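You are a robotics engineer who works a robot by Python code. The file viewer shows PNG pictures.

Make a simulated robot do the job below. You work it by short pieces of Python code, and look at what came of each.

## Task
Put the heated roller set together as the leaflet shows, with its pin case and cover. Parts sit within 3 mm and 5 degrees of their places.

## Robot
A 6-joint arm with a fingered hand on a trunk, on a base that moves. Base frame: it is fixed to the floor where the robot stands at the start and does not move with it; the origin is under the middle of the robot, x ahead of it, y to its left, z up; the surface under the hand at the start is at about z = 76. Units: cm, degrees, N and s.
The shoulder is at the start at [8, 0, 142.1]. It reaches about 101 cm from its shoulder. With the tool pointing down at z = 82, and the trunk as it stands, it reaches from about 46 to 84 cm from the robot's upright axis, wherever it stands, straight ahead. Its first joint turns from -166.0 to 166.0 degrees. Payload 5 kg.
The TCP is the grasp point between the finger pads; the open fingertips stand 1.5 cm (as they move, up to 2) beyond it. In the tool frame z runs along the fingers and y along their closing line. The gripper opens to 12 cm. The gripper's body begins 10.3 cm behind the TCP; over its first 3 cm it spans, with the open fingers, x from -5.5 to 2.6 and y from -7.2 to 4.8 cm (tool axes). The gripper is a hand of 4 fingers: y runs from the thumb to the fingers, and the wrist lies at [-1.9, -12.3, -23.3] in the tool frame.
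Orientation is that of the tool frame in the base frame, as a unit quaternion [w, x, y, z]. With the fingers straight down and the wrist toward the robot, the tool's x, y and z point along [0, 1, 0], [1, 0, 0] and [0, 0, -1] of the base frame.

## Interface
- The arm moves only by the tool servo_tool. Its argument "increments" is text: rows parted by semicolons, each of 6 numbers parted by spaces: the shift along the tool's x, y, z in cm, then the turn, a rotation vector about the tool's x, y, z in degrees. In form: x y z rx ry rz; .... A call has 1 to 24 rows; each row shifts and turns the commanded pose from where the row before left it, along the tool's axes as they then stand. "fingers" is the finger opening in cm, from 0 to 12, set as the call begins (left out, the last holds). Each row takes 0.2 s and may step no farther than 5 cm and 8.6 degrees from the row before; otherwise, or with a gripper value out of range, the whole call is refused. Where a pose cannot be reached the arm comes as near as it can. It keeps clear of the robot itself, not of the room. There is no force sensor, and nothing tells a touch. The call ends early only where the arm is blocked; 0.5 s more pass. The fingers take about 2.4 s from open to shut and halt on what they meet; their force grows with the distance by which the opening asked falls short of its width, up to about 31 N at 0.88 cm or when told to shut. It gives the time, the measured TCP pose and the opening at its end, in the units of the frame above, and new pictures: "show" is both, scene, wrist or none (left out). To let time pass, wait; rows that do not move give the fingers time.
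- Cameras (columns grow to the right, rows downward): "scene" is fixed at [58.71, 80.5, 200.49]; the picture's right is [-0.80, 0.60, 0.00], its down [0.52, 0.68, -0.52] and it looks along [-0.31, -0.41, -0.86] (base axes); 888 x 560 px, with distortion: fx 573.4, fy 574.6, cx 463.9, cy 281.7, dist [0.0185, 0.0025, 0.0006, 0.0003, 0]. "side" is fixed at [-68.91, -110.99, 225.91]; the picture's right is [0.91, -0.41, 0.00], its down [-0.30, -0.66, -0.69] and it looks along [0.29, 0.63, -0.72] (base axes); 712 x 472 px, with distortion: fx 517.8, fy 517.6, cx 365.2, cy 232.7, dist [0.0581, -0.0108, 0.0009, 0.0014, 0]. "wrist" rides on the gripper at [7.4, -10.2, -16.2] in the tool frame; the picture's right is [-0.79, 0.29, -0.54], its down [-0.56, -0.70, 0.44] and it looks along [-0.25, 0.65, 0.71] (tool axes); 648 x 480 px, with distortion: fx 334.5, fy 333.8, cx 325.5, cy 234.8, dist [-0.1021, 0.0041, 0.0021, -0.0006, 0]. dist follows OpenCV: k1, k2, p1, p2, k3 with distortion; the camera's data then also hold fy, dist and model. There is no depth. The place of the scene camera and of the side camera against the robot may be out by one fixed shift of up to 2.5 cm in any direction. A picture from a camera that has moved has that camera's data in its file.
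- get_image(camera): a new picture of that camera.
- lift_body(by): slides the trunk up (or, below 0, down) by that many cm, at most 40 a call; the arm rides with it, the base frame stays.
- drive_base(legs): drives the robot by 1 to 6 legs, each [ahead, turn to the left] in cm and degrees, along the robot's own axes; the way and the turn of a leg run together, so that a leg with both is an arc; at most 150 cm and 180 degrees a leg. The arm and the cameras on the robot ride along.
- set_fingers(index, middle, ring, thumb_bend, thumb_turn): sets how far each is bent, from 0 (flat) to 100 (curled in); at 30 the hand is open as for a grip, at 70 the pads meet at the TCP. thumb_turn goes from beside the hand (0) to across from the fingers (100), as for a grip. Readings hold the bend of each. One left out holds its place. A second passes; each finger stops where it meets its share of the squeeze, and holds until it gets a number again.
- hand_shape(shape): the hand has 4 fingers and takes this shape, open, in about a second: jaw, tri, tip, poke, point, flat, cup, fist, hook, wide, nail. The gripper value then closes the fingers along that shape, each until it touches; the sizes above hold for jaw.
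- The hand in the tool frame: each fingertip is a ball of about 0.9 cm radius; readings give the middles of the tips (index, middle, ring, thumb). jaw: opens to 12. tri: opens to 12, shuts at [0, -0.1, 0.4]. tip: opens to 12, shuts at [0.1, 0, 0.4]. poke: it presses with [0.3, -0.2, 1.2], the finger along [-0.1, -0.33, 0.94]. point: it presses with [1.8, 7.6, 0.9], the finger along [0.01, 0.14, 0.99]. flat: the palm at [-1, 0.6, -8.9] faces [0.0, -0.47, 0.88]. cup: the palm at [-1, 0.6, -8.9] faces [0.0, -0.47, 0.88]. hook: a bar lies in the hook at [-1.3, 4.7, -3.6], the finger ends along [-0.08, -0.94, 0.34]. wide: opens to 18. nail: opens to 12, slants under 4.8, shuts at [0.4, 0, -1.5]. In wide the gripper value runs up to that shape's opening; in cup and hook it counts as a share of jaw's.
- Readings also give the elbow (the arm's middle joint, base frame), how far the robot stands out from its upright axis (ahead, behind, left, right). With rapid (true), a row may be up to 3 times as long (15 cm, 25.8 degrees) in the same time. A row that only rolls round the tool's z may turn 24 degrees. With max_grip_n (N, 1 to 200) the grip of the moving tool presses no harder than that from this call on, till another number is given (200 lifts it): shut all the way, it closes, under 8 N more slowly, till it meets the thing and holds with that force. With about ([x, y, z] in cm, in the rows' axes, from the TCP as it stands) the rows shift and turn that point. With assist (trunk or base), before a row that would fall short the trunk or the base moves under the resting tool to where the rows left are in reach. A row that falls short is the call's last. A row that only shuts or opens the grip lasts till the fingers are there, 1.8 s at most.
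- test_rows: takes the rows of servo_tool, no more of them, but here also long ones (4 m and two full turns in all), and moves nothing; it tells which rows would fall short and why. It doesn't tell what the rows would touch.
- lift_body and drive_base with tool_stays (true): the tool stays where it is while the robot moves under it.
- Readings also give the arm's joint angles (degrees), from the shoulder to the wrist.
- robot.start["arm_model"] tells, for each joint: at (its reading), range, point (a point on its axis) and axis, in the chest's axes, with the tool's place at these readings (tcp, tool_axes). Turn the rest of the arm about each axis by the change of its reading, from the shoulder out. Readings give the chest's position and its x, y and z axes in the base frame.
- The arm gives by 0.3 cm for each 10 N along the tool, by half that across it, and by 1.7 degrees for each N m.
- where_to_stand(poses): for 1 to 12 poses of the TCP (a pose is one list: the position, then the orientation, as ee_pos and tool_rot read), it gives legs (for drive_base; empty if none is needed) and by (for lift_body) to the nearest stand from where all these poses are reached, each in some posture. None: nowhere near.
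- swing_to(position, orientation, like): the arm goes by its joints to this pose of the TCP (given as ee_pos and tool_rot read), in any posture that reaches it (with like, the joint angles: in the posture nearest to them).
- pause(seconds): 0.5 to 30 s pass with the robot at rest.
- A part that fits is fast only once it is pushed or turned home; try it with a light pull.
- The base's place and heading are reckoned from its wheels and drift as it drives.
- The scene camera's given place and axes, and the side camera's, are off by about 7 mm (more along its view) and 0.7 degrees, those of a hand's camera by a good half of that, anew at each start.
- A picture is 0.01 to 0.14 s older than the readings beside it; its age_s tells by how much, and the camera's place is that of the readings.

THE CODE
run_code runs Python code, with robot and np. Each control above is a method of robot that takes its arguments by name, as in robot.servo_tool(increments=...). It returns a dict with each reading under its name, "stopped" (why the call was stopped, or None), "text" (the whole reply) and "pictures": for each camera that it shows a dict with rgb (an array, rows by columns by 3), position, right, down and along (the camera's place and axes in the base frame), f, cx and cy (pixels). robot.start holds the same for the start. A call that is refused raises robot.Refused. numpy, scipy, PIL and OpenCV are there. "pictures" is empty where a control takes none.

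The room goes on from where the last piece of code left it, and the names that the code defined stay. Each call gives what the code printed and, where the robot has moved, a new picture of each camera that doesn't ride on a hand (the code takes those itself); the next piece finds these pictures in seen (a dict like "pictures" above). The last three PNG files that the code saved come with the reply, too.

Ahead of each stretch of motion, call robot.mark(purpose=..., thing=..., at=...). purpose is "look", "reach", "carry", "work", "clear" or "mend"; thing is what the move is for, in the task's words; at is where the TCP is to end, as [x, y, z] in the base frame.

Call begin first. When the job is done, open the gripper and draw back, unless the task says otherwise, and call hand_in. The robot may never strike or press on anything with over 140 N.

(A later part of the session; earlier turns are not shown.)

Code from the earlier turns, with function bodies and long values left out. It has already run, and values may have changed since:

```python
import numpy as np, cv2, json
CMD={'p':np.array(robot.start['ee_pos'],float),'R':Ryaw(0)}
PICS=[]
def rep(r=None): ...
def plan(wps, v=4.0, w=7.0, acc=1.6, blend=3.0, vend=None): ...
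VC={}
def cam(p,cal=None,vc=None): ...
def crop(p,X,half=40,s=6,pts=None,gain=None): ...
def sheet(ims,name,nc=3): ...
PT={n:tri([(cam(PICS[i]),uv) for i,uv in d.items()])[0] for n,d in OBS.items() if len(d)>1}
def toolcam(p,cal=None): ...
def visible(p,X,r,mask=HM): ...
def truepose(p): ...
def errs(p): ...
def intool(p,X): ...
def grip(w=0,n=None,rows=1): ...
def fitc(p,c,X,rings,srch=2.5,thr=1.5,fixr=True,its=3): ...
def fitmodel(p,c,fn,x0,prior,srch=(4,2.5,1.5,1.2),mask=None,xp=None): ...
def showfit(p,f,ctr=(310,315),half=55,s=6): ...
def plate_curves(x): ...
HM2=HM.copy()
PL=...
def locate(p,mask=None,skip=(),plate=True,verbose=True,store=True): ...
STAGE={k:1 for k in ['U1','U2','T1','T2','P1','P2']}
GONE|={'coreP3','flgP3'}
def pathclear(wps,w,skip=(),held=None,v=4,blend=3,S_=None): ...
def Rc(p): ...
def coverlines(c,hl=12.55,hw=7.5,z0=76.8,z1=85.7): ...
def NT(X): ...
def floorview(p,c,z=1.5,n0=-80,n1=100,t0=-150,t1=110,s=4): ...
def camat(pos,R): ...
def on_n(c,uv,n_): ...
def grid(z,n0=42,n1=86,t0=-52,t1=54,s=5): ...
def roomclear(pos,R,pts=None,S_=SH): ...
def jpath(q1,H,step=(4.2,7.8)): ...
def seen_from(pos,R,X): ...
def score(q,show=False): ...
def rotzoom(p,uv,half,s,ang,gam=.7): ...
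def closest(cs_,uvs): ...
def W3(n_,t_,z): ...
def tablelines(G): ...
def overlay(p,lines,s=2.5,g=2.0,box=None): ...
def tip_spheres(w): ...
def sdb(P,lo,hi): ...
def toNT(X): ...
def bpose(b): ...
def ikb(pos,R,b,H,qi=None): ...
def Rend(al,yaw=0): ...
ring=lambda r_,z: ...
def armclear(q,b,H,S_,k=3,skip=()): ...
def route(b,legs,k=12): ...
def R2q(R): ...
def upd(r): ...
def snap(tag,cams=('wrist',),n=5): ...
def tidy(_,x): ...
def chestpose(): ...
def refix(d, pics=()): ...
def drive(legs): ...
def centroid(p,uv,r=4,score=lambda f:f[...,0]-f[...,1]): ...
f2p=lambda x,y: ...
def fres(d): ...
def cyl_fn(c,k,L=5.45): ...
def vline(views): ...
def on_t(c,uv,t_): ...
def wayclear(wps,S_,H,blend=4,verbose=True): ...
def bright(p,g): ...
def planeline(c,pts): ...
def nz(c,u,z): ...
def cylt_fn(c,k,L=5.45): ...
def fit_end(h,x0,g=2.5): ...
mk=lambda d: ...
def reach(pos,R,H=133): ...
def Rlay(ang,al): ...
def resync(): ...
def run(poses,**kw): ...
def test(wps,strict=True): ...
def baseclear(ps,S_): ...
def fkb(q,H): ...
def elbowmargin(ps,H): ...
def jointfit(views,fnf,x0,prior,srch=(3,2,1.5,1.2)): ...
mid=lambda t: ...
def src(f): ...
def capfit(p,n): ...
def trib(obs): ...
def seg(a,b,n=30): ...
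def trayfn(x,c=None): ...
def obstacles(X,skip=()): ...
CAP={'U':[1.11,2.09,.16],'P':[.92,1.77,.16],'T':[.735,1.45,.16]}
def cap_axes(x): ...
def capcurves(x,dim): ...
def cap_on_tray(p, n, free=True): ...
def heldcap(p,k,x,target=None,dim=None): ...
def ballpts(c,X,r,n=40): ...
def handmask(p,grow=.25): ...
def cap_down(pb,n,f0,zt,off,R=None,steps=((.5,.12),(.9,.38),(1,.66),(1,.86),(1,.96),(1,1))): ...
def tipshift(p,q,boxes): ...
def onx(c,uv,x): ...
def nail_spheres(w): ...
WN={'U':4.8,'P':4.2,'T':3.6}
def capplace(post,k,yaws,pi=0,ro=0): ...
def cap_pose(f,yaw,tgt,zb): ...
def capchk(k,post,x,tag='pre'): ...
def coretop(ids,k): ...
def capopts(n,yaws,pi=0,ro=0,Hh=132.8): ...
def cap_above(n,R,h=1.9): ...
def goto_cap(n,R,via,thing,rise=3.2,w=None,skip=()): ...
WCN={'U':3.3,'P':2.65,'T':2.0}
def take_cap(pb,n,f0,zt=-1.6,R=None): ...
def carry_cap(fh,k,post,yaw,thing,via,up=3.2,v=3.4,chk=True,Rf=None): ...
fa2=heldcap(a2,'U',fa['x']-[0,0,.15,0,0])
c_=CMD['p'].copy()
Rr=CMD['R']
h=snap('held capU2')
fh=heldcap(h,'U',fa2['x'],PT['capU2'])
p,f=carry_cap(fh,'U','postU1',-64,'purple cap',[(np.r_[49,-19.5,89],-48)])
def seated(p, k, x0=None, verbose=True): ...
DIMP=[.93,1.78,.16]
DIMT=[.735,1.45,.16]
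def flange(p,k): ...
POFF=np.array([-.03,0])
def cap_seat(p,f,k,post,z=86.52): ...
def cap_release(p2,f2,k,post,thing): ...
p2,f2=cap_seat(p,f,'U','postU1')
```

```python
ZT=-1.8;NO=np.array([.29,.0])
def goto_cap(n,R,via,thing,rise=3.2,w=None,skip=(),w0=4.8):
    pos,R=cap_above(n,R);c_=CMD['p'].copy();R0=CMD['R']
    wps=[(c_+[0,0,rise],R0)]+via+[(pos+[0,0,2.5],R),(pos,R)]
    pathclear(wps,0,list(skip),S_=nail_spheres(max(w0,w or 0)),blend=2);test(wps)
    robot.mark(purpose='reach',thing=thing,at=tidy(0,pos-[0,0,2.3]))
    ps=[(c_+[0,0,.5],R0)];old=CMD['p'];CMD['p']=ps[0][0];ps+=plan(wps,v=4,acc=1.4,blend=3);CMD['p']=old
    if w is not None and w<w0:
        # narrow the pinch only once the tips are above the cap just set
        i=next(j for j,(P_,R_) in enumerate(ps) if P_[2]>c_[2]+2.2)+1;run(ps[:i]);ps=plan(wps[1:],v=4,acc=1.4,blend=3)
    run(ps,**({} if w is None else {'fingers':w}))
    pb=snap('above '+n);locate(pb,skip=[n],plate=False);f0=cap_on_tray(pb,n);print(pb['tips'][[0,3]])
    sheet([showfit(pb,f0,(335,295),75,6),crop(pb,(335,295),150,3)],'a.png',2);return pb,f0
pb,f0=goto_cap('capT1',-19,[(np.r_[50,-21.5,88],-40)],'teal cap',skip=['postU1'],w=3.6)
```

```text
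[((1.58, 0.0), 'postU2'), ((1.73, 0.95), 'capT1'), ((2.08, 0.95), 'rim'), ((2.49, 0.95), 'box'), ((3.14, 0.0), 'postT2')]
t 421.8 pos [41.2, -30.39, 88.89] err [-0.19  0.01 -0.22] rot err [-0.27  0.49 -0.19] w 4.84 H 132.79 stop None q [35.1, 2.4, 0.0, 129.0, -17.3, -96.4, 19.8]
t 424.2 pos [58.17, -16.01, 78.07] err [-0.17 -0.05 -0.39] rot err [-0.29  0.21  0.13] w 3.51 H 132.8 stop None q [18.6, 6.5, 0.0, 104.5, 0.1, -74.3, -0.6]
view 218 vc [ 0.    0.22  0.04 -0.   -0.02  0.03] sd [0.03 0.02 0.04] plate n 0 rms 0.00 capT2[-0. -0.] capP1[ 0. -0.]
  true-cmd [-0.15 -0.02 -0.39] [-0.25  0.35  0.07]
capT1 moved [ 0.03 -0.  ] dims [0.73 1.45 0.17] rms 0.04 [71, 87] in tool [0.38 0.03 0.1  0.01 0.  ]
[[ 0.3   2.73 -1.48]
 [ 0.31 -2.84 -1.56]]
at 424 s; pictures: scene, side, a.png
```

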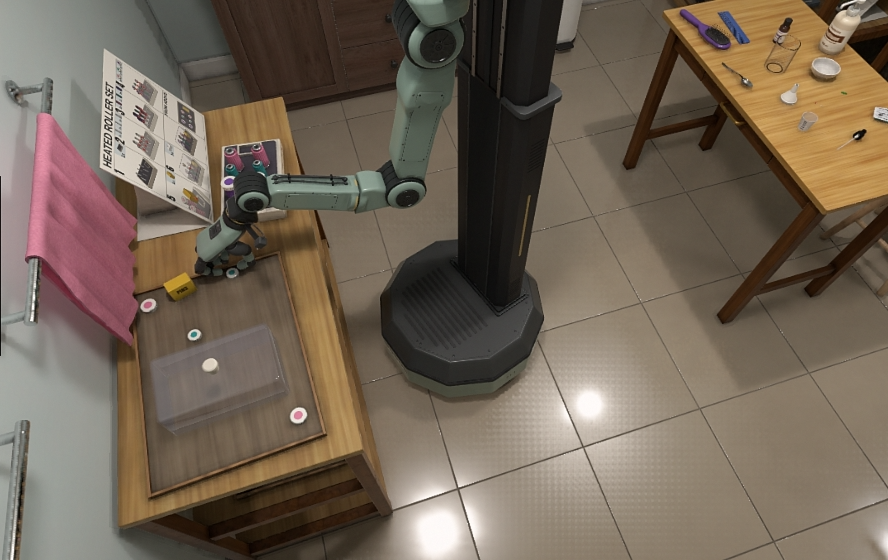

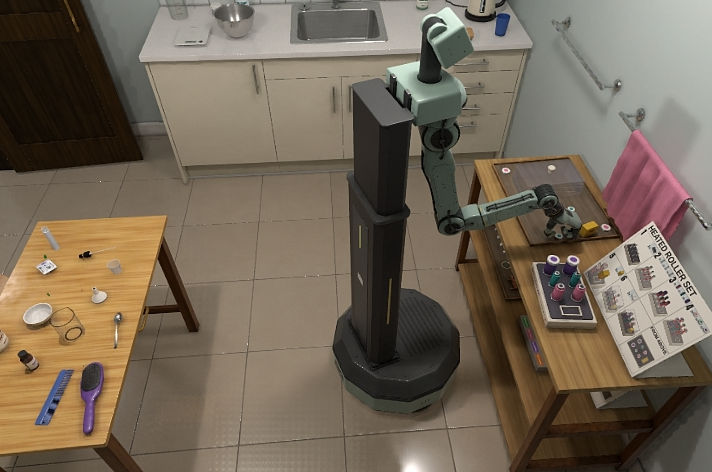

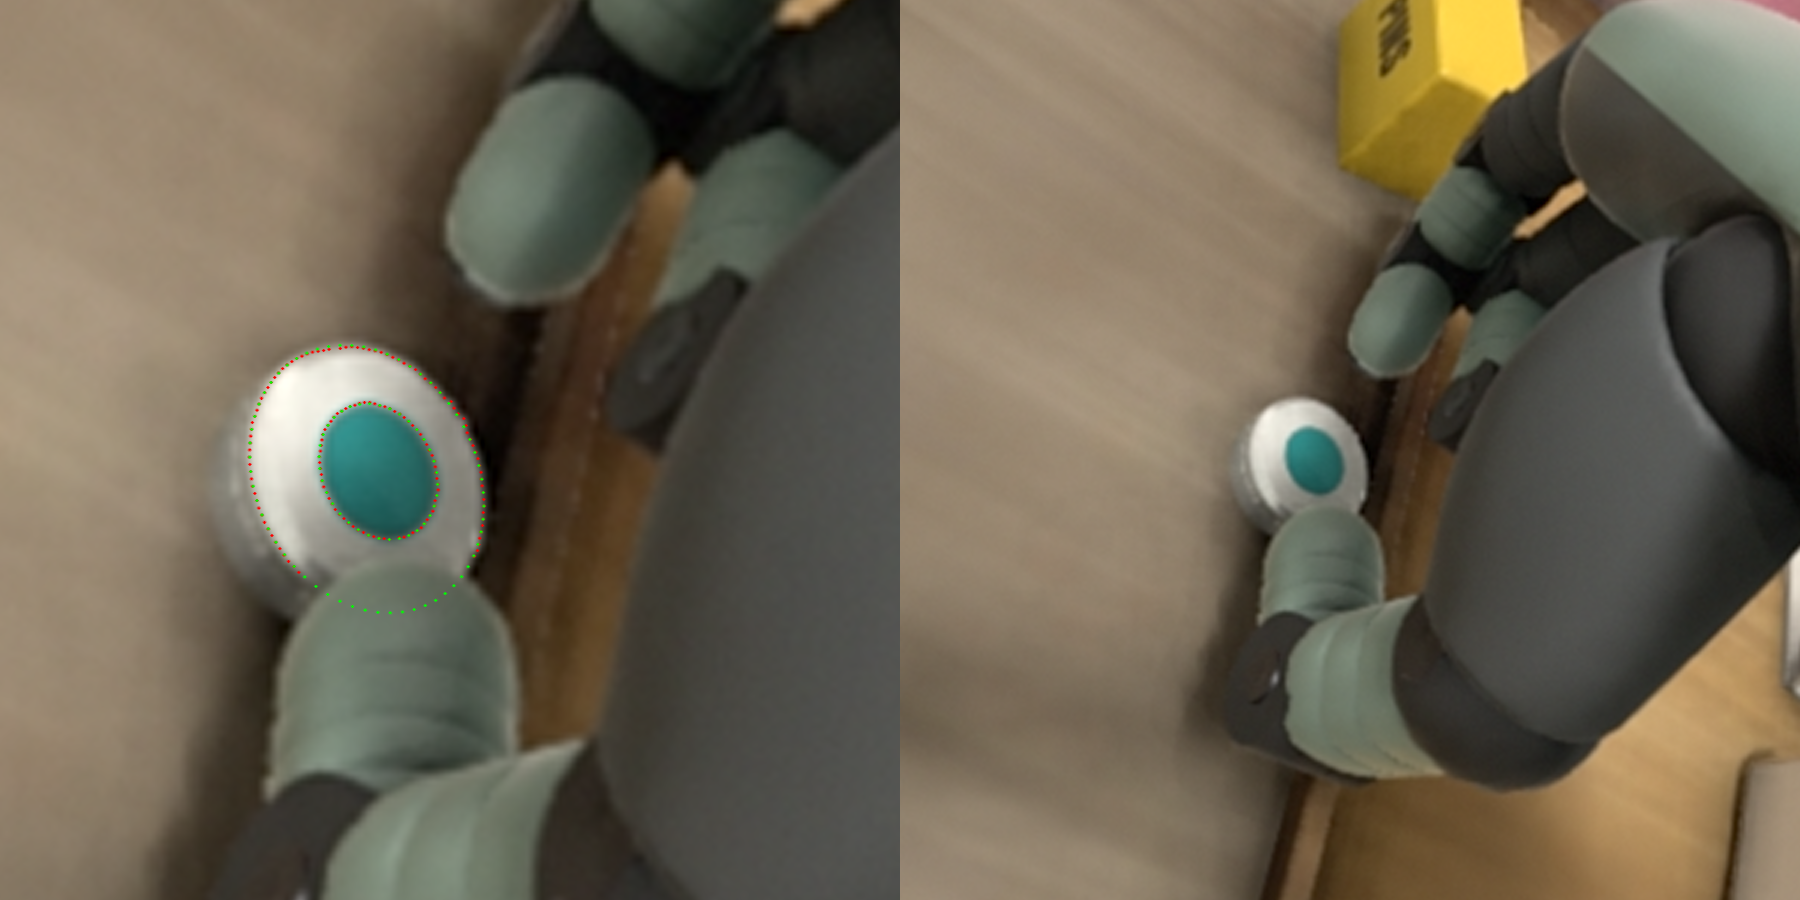

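```python
def take_cap(pb,n,f0,zt=-1.9,R=None):
    k=n[3];a,fa=cap_down(pb,n,f0,zt,NO,R,steps=((.6,.2),(1,.55),(1,.83),(1,.95),(1,1)))
    e=fa['x'][:3]-np.r_[NO,-1.8];zw=intool(a,PT[n])[2]
    print('offset',e,'z by pose %.2f'%zw,'held up %.2f'%(errs(a)[0][2]-errs(pb)[0][2]))
    if abs(e[0])>.14 or abs(e[1])>.25 or (e[2]+zw+1.8)/2>.1:
        sheet([showfit(a,fa,(335,295),75,6)],'a.png',1);print('NOT GRIPPED');return a,fa,False
    grip(WCN[k],5);GONE.add(n)
    h=snap('held '+n);VC[h['id']]=VC[a['id']];fh=heldcap(h,k,fa['x'],PT[n])
    sheet([showfit(a,fa,(335,295),75,6),showfit(h,fh,(335,295),75,6)],'a.png',2);return h,fh,True
NO=np.array([.31,-.02])
h,fh,ok=take_cap(pb,'capT1',f0)
```

```text
t 425.7 pos [58.19, -16.08, 76.28] err [-0.22 -0.17 -0.17] rot err [-0.11  0.16 -0.05] w 3.58 H 132.8 stop None q [18.7, 5.8, 0.0, 102.0, 0.6, -70.7, -0.5]
view 219 vc [ 0.15  0.09 -0.02 -0.02  0.01  0.1 ] sd [0.04 0.03 0.04] plate n 0 rms 0.00 capT2[0. 0.] capP1[-0. -0.]
  true-cmd [-0.13 -0.   -0.22] [-0.03  0.15  0.18]
cap in tool [ 0.28 -0.08 -1.78] lean [-0.53 -0.45] rms 0.06 [72, 98] world tilt 0.3 bottom [-0.06  0.   76.97]
offset [-0.03 -0.06  0.02] z by pose -1.73 held up 0.17
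t 427.0 pos [58.16, -16.08, 76.23] err [-0.25 -0.17 -0.22] rot err [-0.02  0.23 -0.05] w 2.57 H 132.8 stop None q [18.7, 5.8, 0.0, 101.9, 0.6, -70.8, -0.5]
[[0.4, 2.1, -1.5], [-1.17, -0.43, -6.2], [-3.33, -0.84, -7.1], [0.24, -2.26, -1.7]]
cap in tool [ 0.27 -0.13 -1.87] lean [-0.38 -0.15] rms 0.04 [60, 64] world tilt nan bottom [-0.13  0.   77.01]
at 427 s; pictures: scene, side, a.png
```

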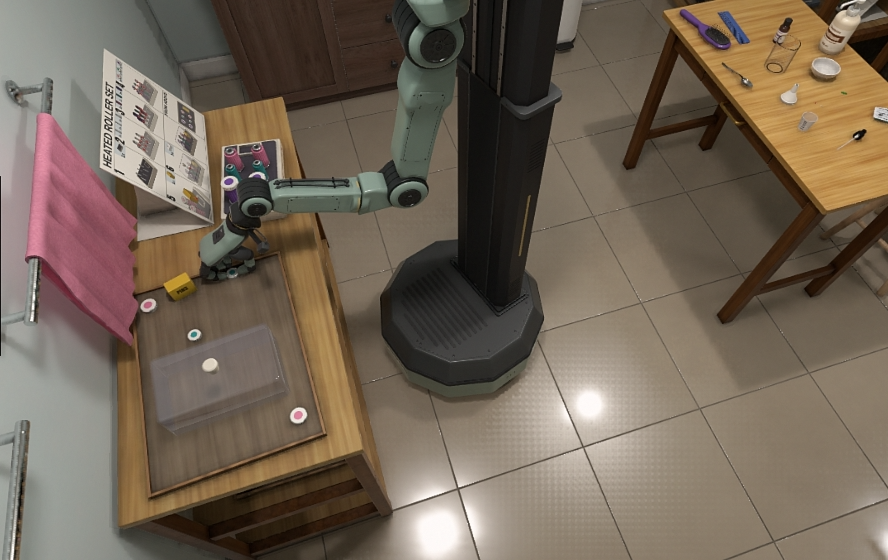

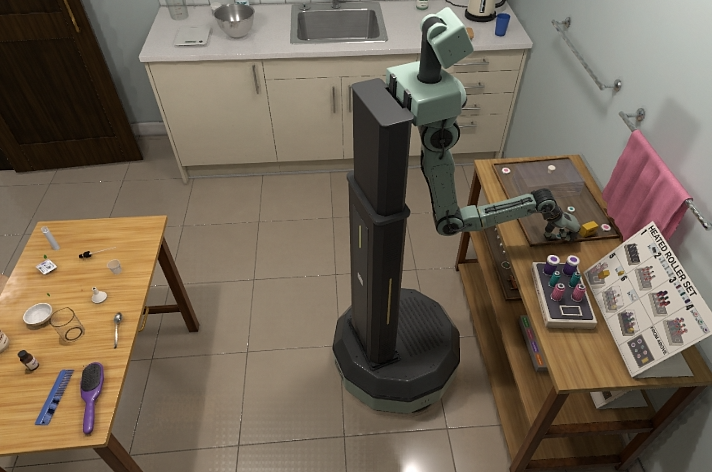

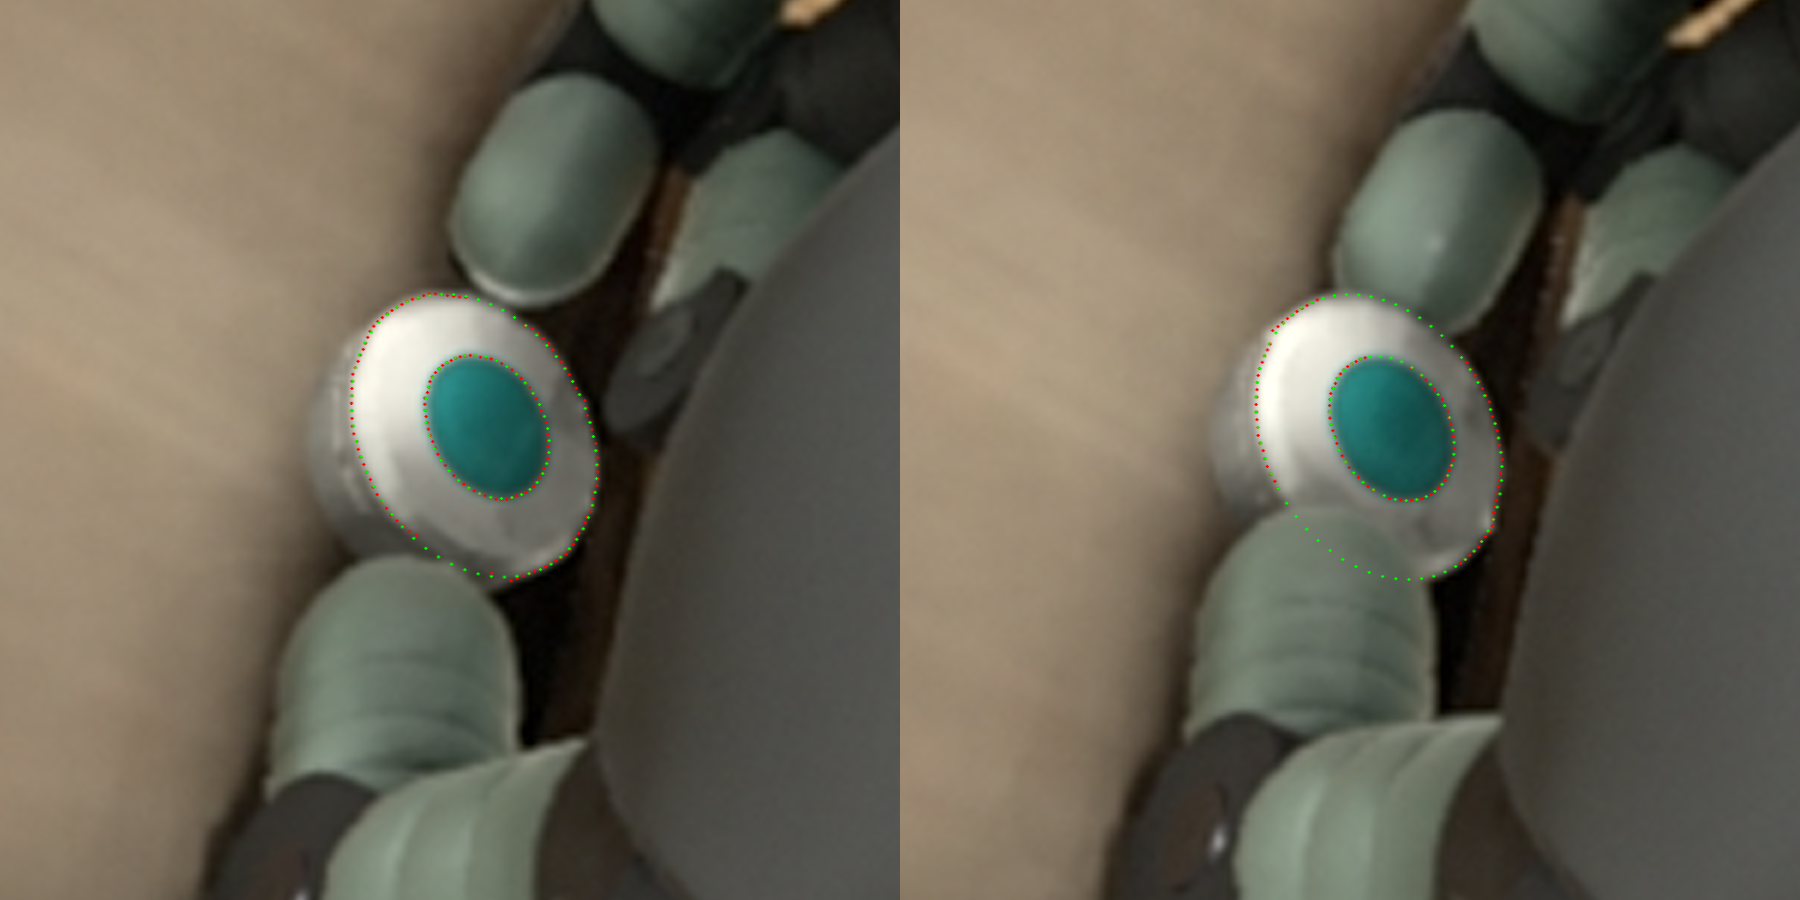

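```python
p,f=carry_cap(fh,'T','postT2',-3,'teal cap',[(np.r_[52.5,-25.5,89.8],-11)],up=3.5)
for k in('U1','U2'):
    try: seated(p,k)
    except Exception as e: print(k,e)
```

```text
t 428.0 pos [58.31, -15.98, 77.52] err [-0.1  -0.07 -0.33] rot err [-0.02  0.23 -0.05] w 2.36 H 132.79 stop None q [18.7, 6.3, 0.0, 103.7, 0.5, -73.0, -0.5]
cap in tool [ 0.29 -0.17 -1.75] lean [0.02 0.72] rms 0.06 [66, 67] world tilt 1.2 bottom [ 58.21 -15.57  78.23]
[((1.51, 0.79), 'postU2'), ((2.25, 0.0), 'rim'), ((2.66, 0.96), 'postT1'), ((3.16, 0.96), 'postP2'), ((3.18, 0.71), 'postU1')]
t 431.1 pos [44.85, -38.97, 86.85] err [-0.03 -0.08 -0.38] rot err [-0.16  0.41 -0.3 ] w 2.35 H 132.8 stop None q [56.1, 19.2, 0.0, 102.9, 28.4, -97.7, -43.7]
view 222 vc [-0.03  0.12 -0.1   0.07 -0.09  0.08] sd [0.01 0.02 0.02] plate n 58 rms 0.09 capP1[ 0. -0.]
  true-cmd [-0.05 -0.02 -0.3 ] [-0.1   0.33 -0.16]
cap in tool [ 0.22 -0.18 -1.71] lean [-0.09  2.54] rms 0.06 [60, 56] world tilt 1.4 bottom [ 0.11 -0.16 87.61]
U1 seated off [-0.08 -0.09 87.76] tilt 0.2 if centred [ 0.   -0.09 87.53] rms 0.09 [72, 112]
U2 seated off [-0.1  -0.04 87.73] tilt 0.3 if centred [-0.01 -0.06 87.62] rms 0.06 [72, 110]
at 431 s; pictures: scene, side, a.png
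```

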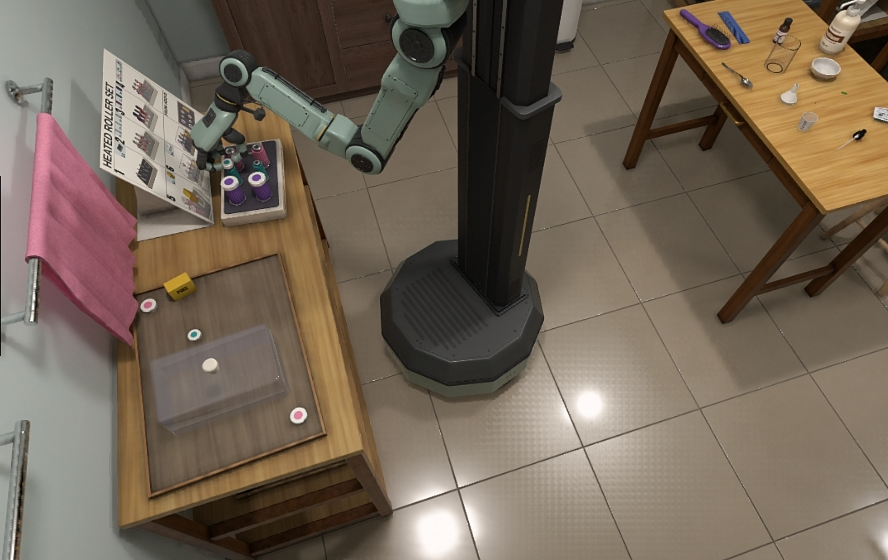

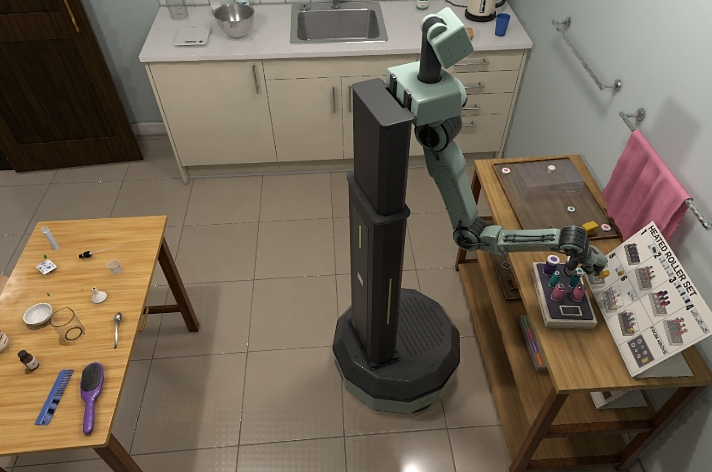

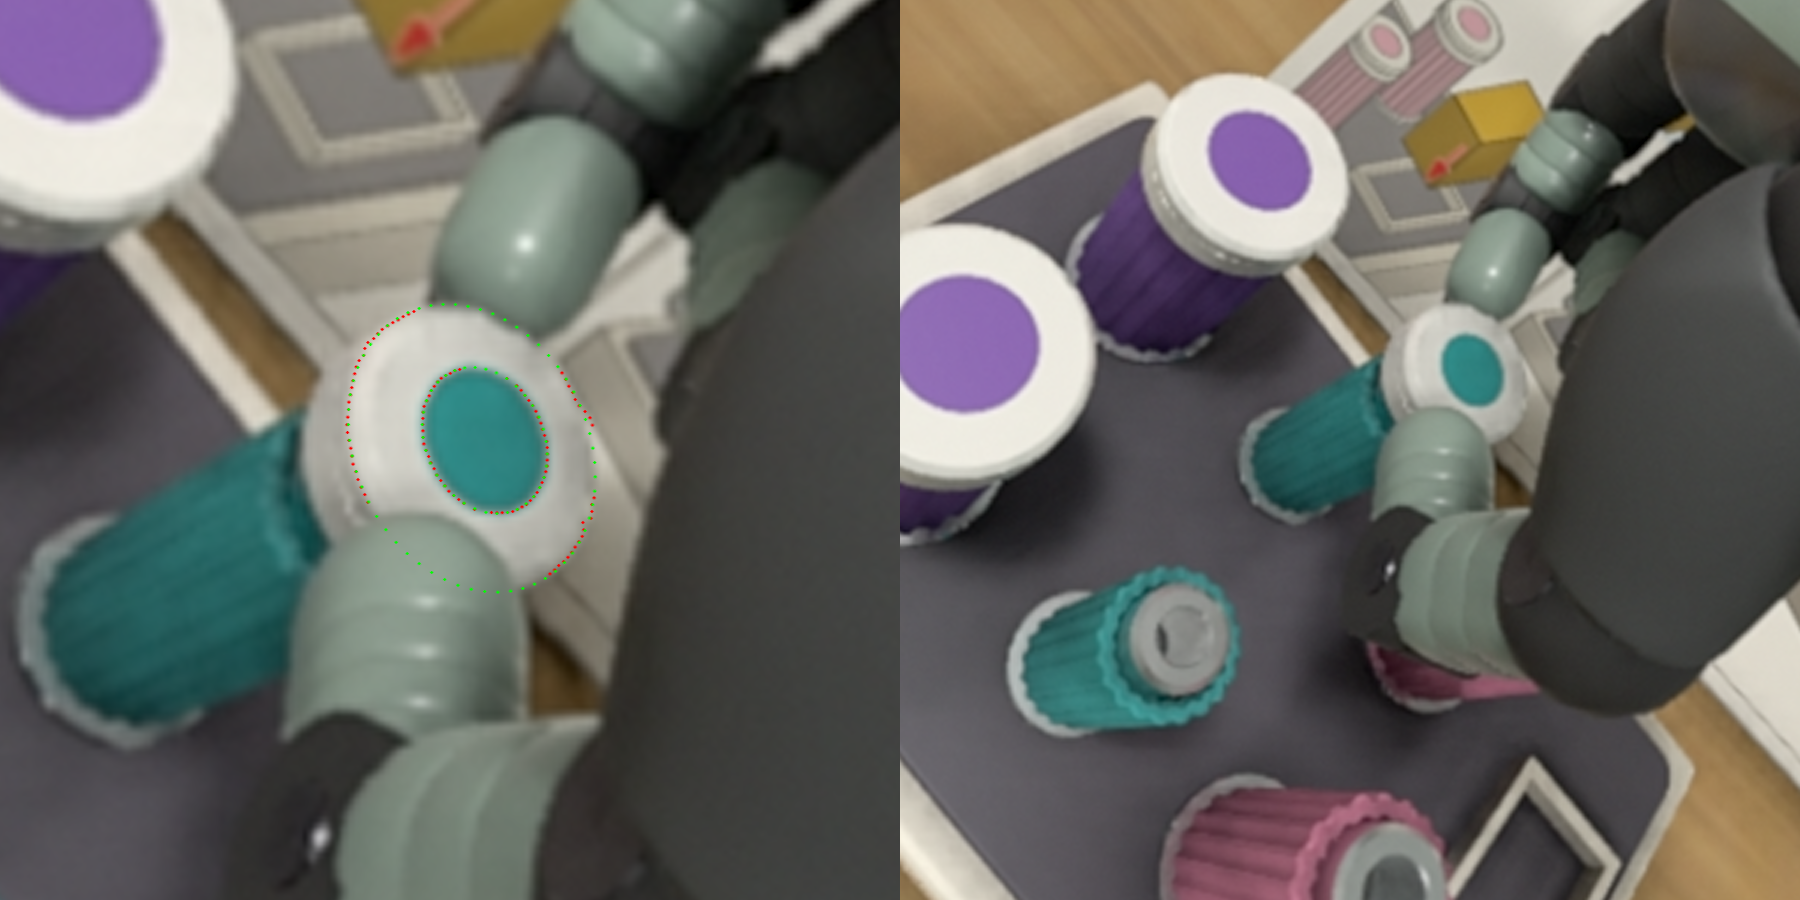

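```python
def local_off(p):
    o=[];c=cam(p);m=((HM2>0)|(handmask(p)>0))
    for k in STAGE:
        if STAGE[k]==3:
            X=np.r_[PT['post'+k][:2],87.61]
            if visible(p,X,CAP[k[0]][0]+.1,m):
                f_=fitc(p,c,X,[(CAP[k[0]][0],1,'min',None)],srch=4,fixr=False,its=4)
                if f_ and f_['rms']<.15: o.append(f_['X'][:2]-X[:2]);print('  cap',k,o[-1],f_['r'])
        else:
            X=np.r_[PT['post'+k][:2],87.05];r={'U':1.33,'P':1.1,'T':.84}[k[0]]
            if visible(p,X,r+.1,m):
                f_=fitc(p,c,X,[(r,-1,'min',None)],srch=2.5,fixr=False)
                if f_ and f_['rms']<.3 and f_['n']>38: o.append(f_['X'][:2]-X[:2]);print('  core',k,o[-1],f_['r'])
    return np.mean(o,0) if o else np.array([-.03,0])
CAP['U']=[1.12,2.1,.16]
POFF=local_off(p);flange(p,'T2');flange(p,'T1');print(POFF)
```

```text
cap U1 [-0.03 -0.09] [1.13]
  cap U2 [-0.01 -0.06] [1.13]
T2 flange [ 0.02 -0.09  0.  ] rms 0.24 40
T1 flange [-0.03 -0.11  0.  ] rms 0.06 40
[-0.02 -0.07]
at 431 s; pictures: none, as the robot has not moved
```

```python
POFF=np.array([-.01,-.08])
p2,f2=cap_seat(p,f,'T','postT2')
q,fq=cap_release(p2,f2,'T','postT2','teal cap')
capplace('postT1','T',range(-70,11,10))
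```

```text
t 432.7 pos [44.63, -38.84, 85.92] err [-0.14 -0.03 -0.23] rot err [-0.32  0.25 -0.14] w 2.35 H 132.8 stop None q [56.3, 18.4, 0.0, 102.4, 28.3, -96.5, -44.6]
view 223 vc [ 0.16  0.04 -0.06  0.09 -0.13  0.18] sd [0.01 0.02 0.02] plate n 56 rms 0.08 capP1[ 0. -0.]
  true-cmd [-0.15 -0.05 -0.19] [-0.2   0.26 -0.19]
cap in tool [ 0.25 -0.2  -1.8 ] lean [1.42 2.09] rms 0.08 [61, 53] world tilt 1.8 bottom [-0.13 -0.05 86.72]
t 434.0 pos [44.59, -38.89, 85.95] err [-0.18 -0.08 -0.2 ] rot err [-0.16  0.41 -0.22] w 3.64 H 132.79 stop None q [56.3, 18.3, 0.0, 102.3, 28.4, -96.4, -44.6]
cap in tool [ 0.24 -0.1  -1.82] lean [0.12 0.91] rms 0.06 [72, 80] world tilt nan bottom [-0.1  -0.07 86.63]
[[ 0.26  2.79 -1.44]
 [ 0.28 -2.82 -1.59]]
   postT1 -70 [(1.06, 'postU1'), (1.85, 'postP1')] el123 w-91 el126 w-97
   postT1 -60 [(1.62, 'postT2'), (1.69, 'postU1')] el123 w-89 el126 w-95
   postT1 -50 [(1.03, 'postT2'), (1.96, 'postP1')] el123 w-89 el126 w-94
   postT1 -40 [(0.59, 'postT2'), (2.08, 'postP1')] el122 w-89 el125 w-95
   postT1 -30 [(0.39, 'postT2'), (2.21, 'postP1')] el120 w-91 el123 w-96
   postT1 -20 [(0.44, 'postT2'), (2.25, 'postP1')] el118 w-94 el121 w-99
   postT1 -10 [(0.75, 'postT2'), (2.29, 'postU2')] el115 w-98 el118 w-102
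   postT1 0 [(1.26, 'postT2'), (1.91, 'postU2')] el111 w-102 el114 w-106
   postT1 10 [(1.37, 'postT2'), (1.58, 'postU1')] el107 w-106 el110 w-110
at 434 s; pictures: scene, side, a.png
```

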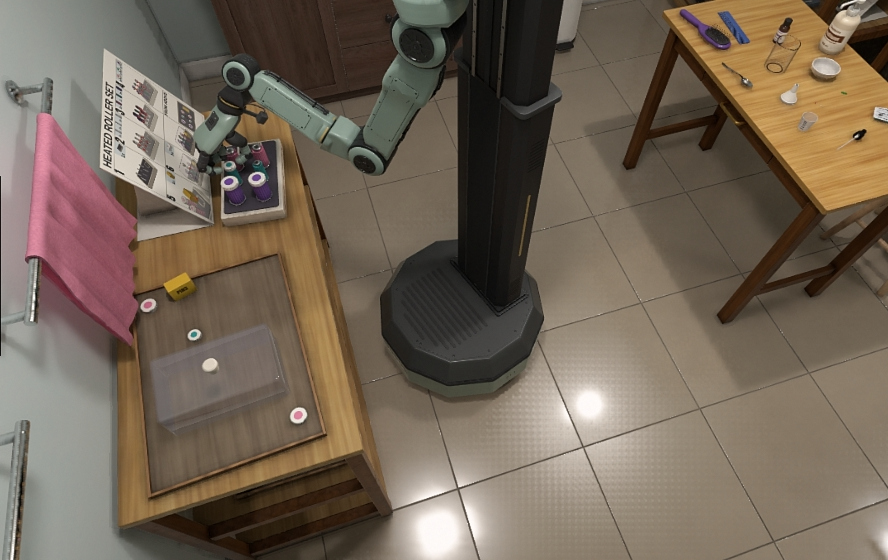

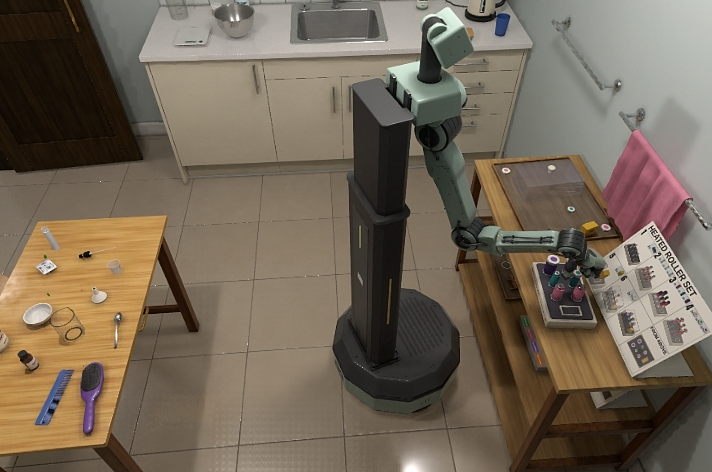

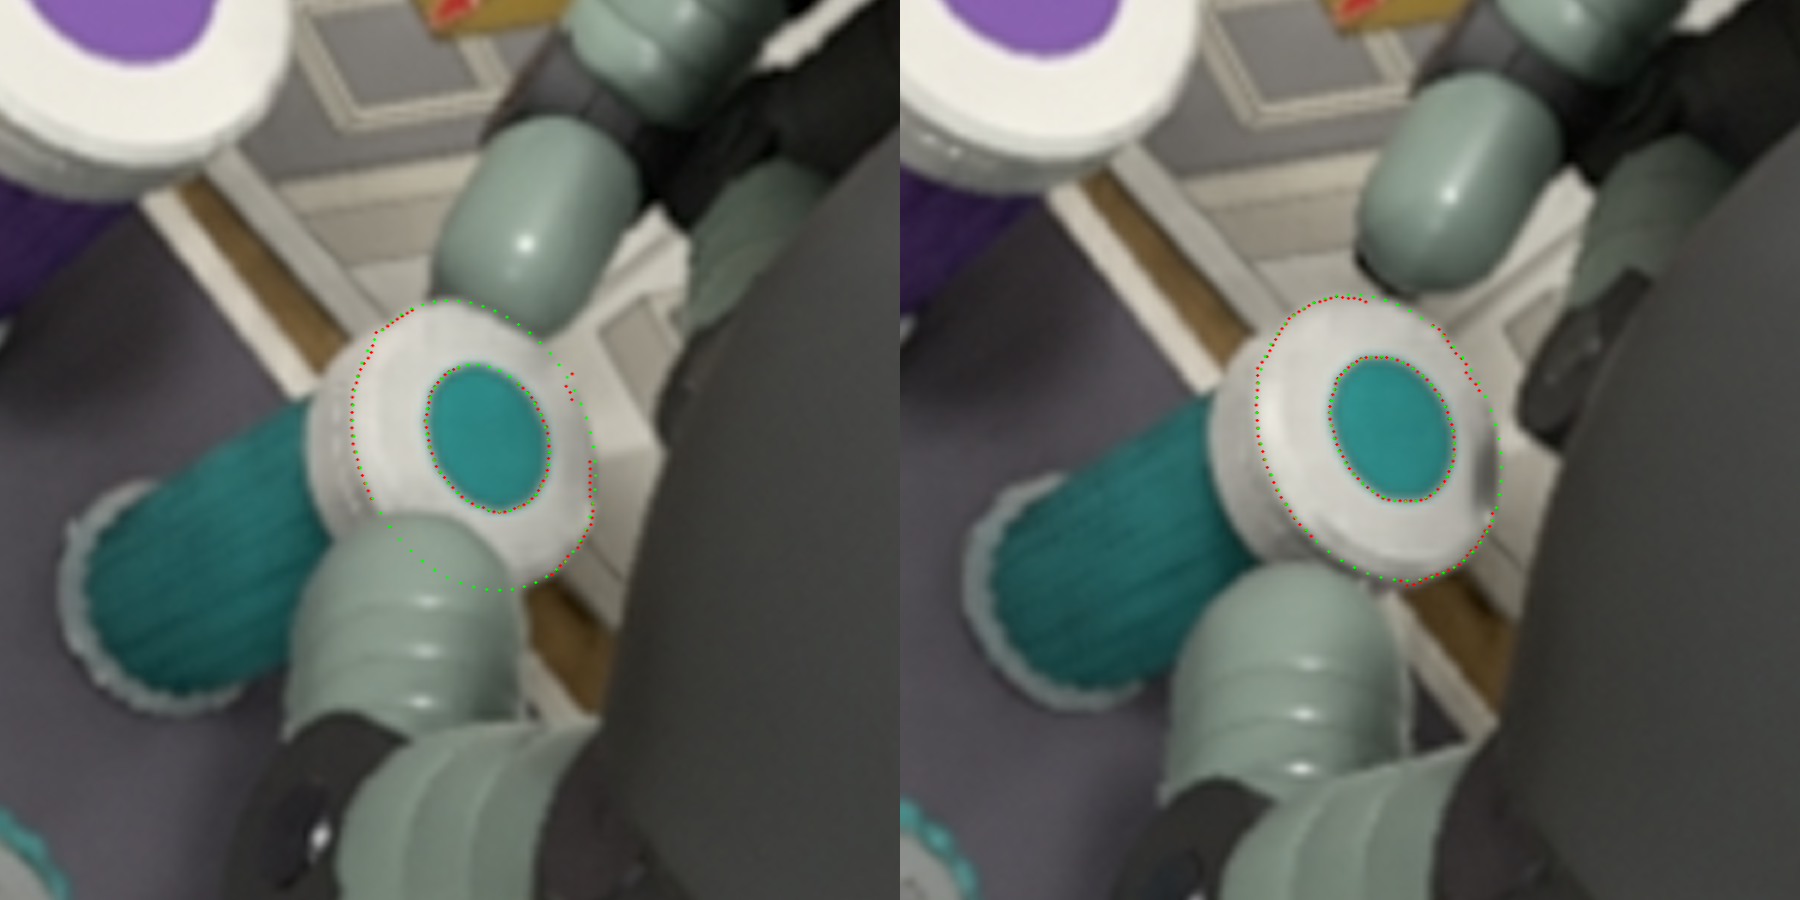

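```python
pb,f0=goto_cap('capT2',-18,[(np.r_[55,-25,89.5],-9)],'teal cap',rise=3.6,skip=['postT2'],w0=3.6)
assert f0['rms']<.1 and np.linalg.norm(f0['w']-PT['capT2'])<.3
h,fh,ok=take_cap(pb,'capT2',f0)
```

```text
[((1.39, 0.97), 'capT2'), ((2.46, 0.0), 'postT1'), ((2.51, 0.0), 'postU2'), ((2.99, 0.0), 'postP1'), ((3.24, 0.0), 'postP2')]
t 437.8 pos [72.66, -5.73, 77.97] err [-0.12 -0.1  -0.49] rot err [-0.3   0.21  0.03] w 3.63 H 132.8 stop None q [3.1, 23.5, 0.0, 80.0, -9.3, -67.8, 14.7]
view 225 vc [0. 0. 0. 0. 0. 0.] sd [0.08 0.08 0.08] plate n 0 rms 0.00 
  true-cmd [-0.15 -0.02 -0.58] [-0.19  0.18 -0.05]
capT2 moved [-0.06 -0.01] dims [0.73 1.45 0.16] rms 0.06 [65, 87] in tool [ 0.35 -0.08 -0.08  0.    0.  ]
[[ 0.26  2.79 -1.44]
 [ 0.28 -2.82 -1.59]]
t 439.2 pos [72.61, -5.73, 76.31] err [-0.13 -0.15 -0.33] rot err [-0.35  0.2  -0.03] w 3.65 H 132.8 stop None q [3.1, 23.2, 0.0, 77.7, -9.5, -65.0, 15.2]
view 226 vc [0. 0. 0. 0. 0. 0.] sd [0.08 0.08 0.08] plate n 0 rms 0.00 
  true-cmd [-0.11 -0.08 -0.36] [-0.35  0.28 -0.02]
cap in tool [ 0.36 -0.08 -1.84] lean [ 0.78 -0.04] rms 0.05 [72, 95] world tilt 0.7 bottom [ 0.01  0.03 77.07]
offset [ 0.05 -0.06 -0.04] z by pose -1.69 held up 0.22
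t 440.5 pos [72.57, -5.71, 76.27] err [-0.17 -0.13 -0.37] rot err [-0.32  0.36 -0.03] w 2.45 H 132.79 stop None q [3.1, 23.1, 0.0, 77.7, -9.4, -65.0, 15.2]
[[0.43, 2.03, -1.48], [-1.13, -0.51, -6.03], [-3.32, -0.82, -7.11], [0.3, -2.33, -1.69]]
cap in tool [ 0.37 -0.24 -1.9 ] lean [ 0.51 -0.17] rms 0.06 [61, 64] world tilt 0.4 bottom [-0.18  0.1  77.09]
at 440 s; pictures: scene, side, a.png
```

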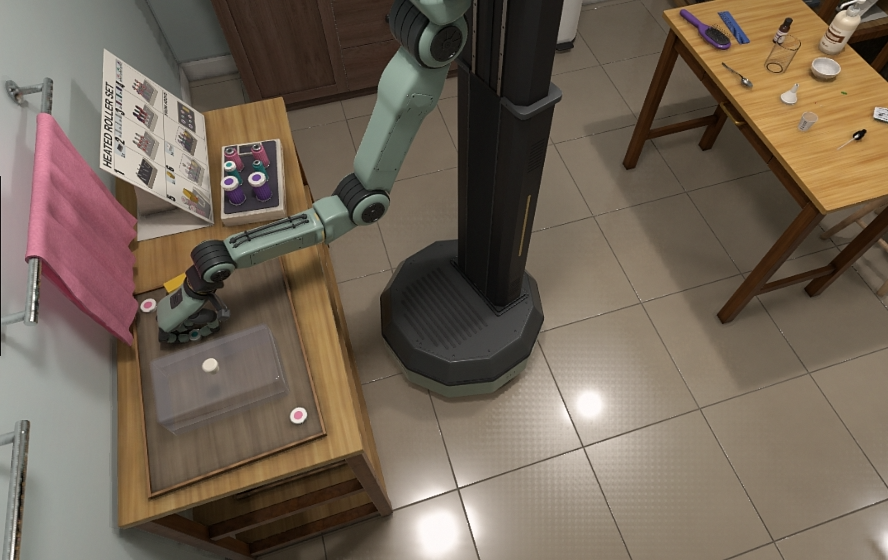

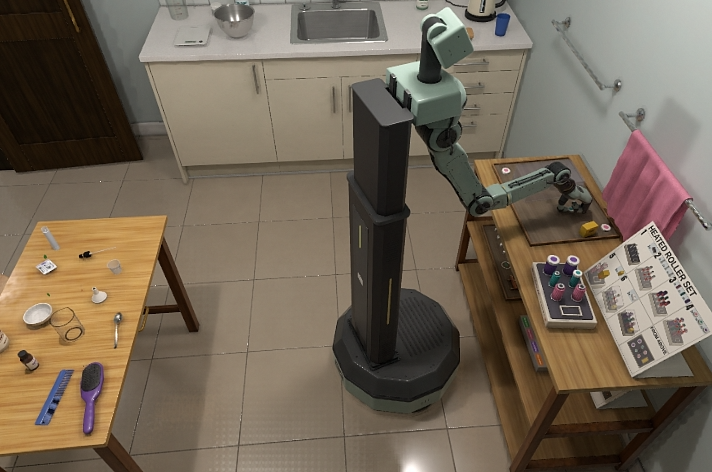

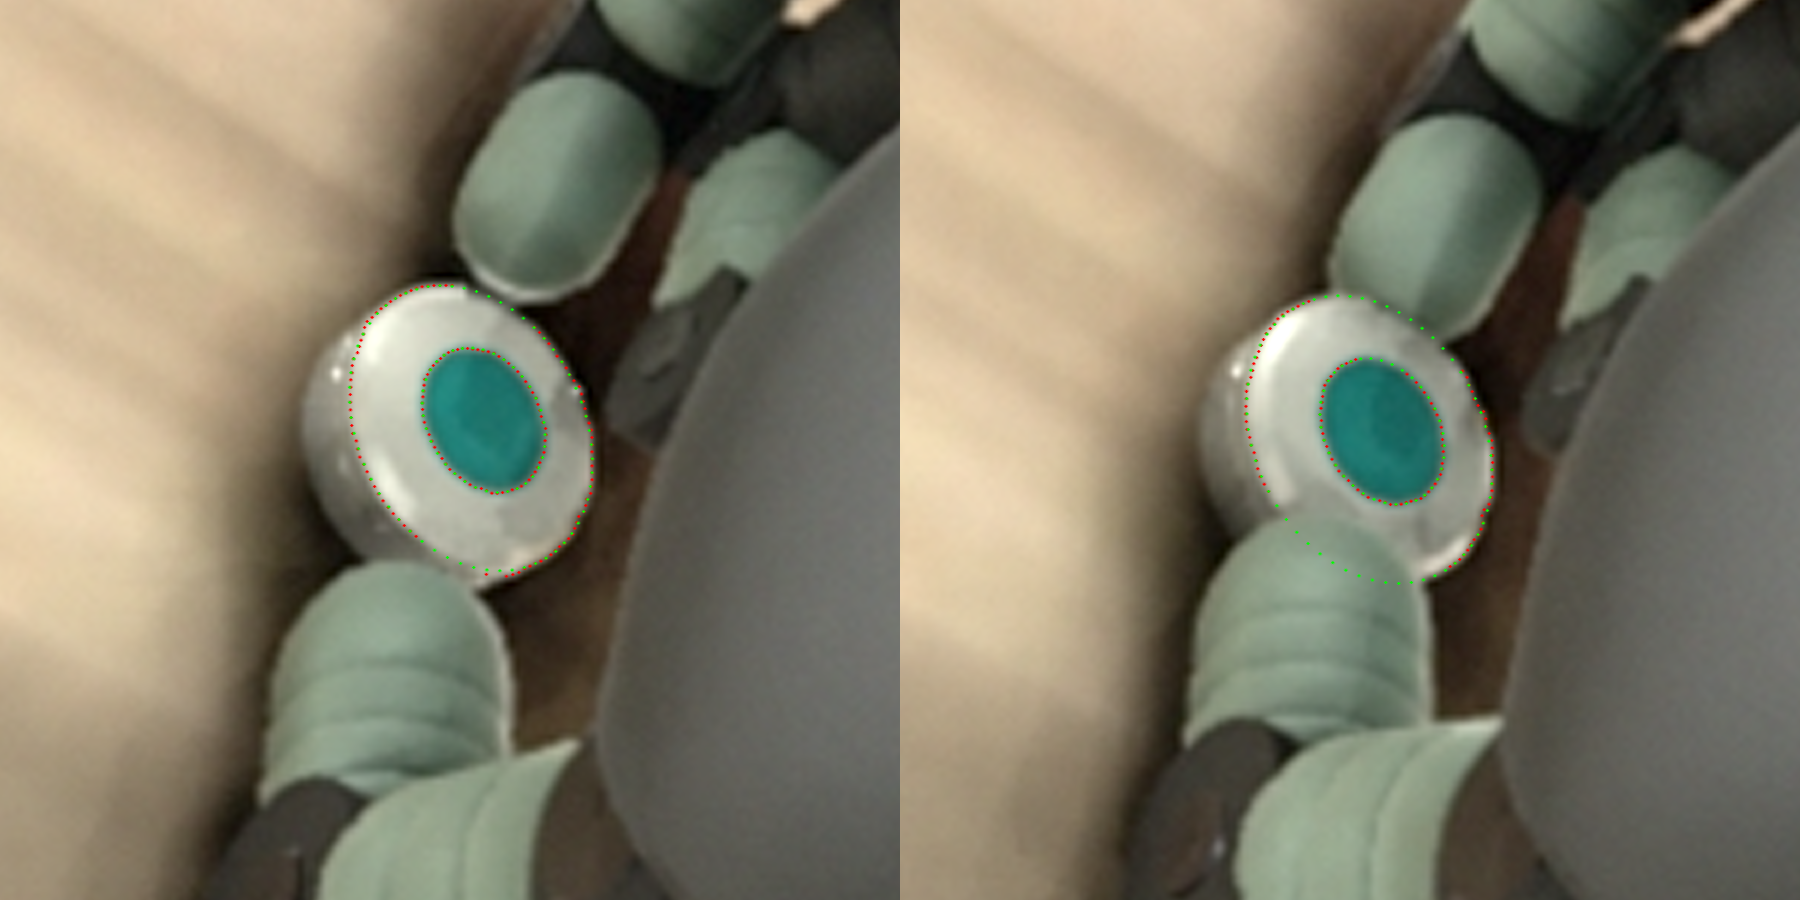

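```python
assert ok
p,f=carry_cap(fh,'T','postT1',-58,'teal cap',[(np.r_[49,-24,89.8],-45)],up=4)
POFF=local_off(p);flange(p,'T1');print(POFF)
```

```text
t 441.5 pos [72.63, -5.66, 77.51] err [-0.11 -0.08 -0.53] rot err [-0.32  0.36 -0.03] w 2.32 H 132.79 stop None q [3.1, 23.4, 0.0, 79.5, -9.3, -67.1, 14.8]
cap in tool [ 0.33 -0.14 -1.74] lean [-0.21  0.47] rms 0.06 [49, 49] world tilt 0.7 bottom [72.62 -5.52 78.27]
[((1.54, 0.86), 'postU1'), ((2.11, 0.81), 'postU2'), ((2.27, 0.97), 'postT2'), ((2.99, 0.97), 'postP1'), ((3.73, 0.97), 'postP2')]
t 445.5 pos [38.18, -35.96, 87.11] err [-0.23 -0.05 -0.13] rot err [-0.27  0.35 -0.  ] w 2.31 H 132.8 stop None q [47.9, 3.6, 0.0, 124.6, -5.6, -91.9, 7.1]
view 229 vc [-0.05  0.05 -0.09 -0.01  0.04  0.13] sd [0.01 0.01 0.04] plate n 57 rms 0.08 
  true-cmd [-0.24  0.05 -0.25] [-0.26  0.32  0.16]
cap in tool [ 0.34 -0.16 -1.76] lean [0.56 0.7 ] rms 0.05 [49, 57] world tilt nan bottom [-0.09  0.01 87.72]
  cap U1 [-0.03 -0.02] [1.13]
  cap U2 [-0.03  0.01] [1.12]
  cap T2 [-0.04 -0.01] [0.73]
T1 flange [-0.02 -0.01  0.  ] rms 0.12 24
[-0.04 -0.01]
at 445 s; pictures: scene, side, a.png
```

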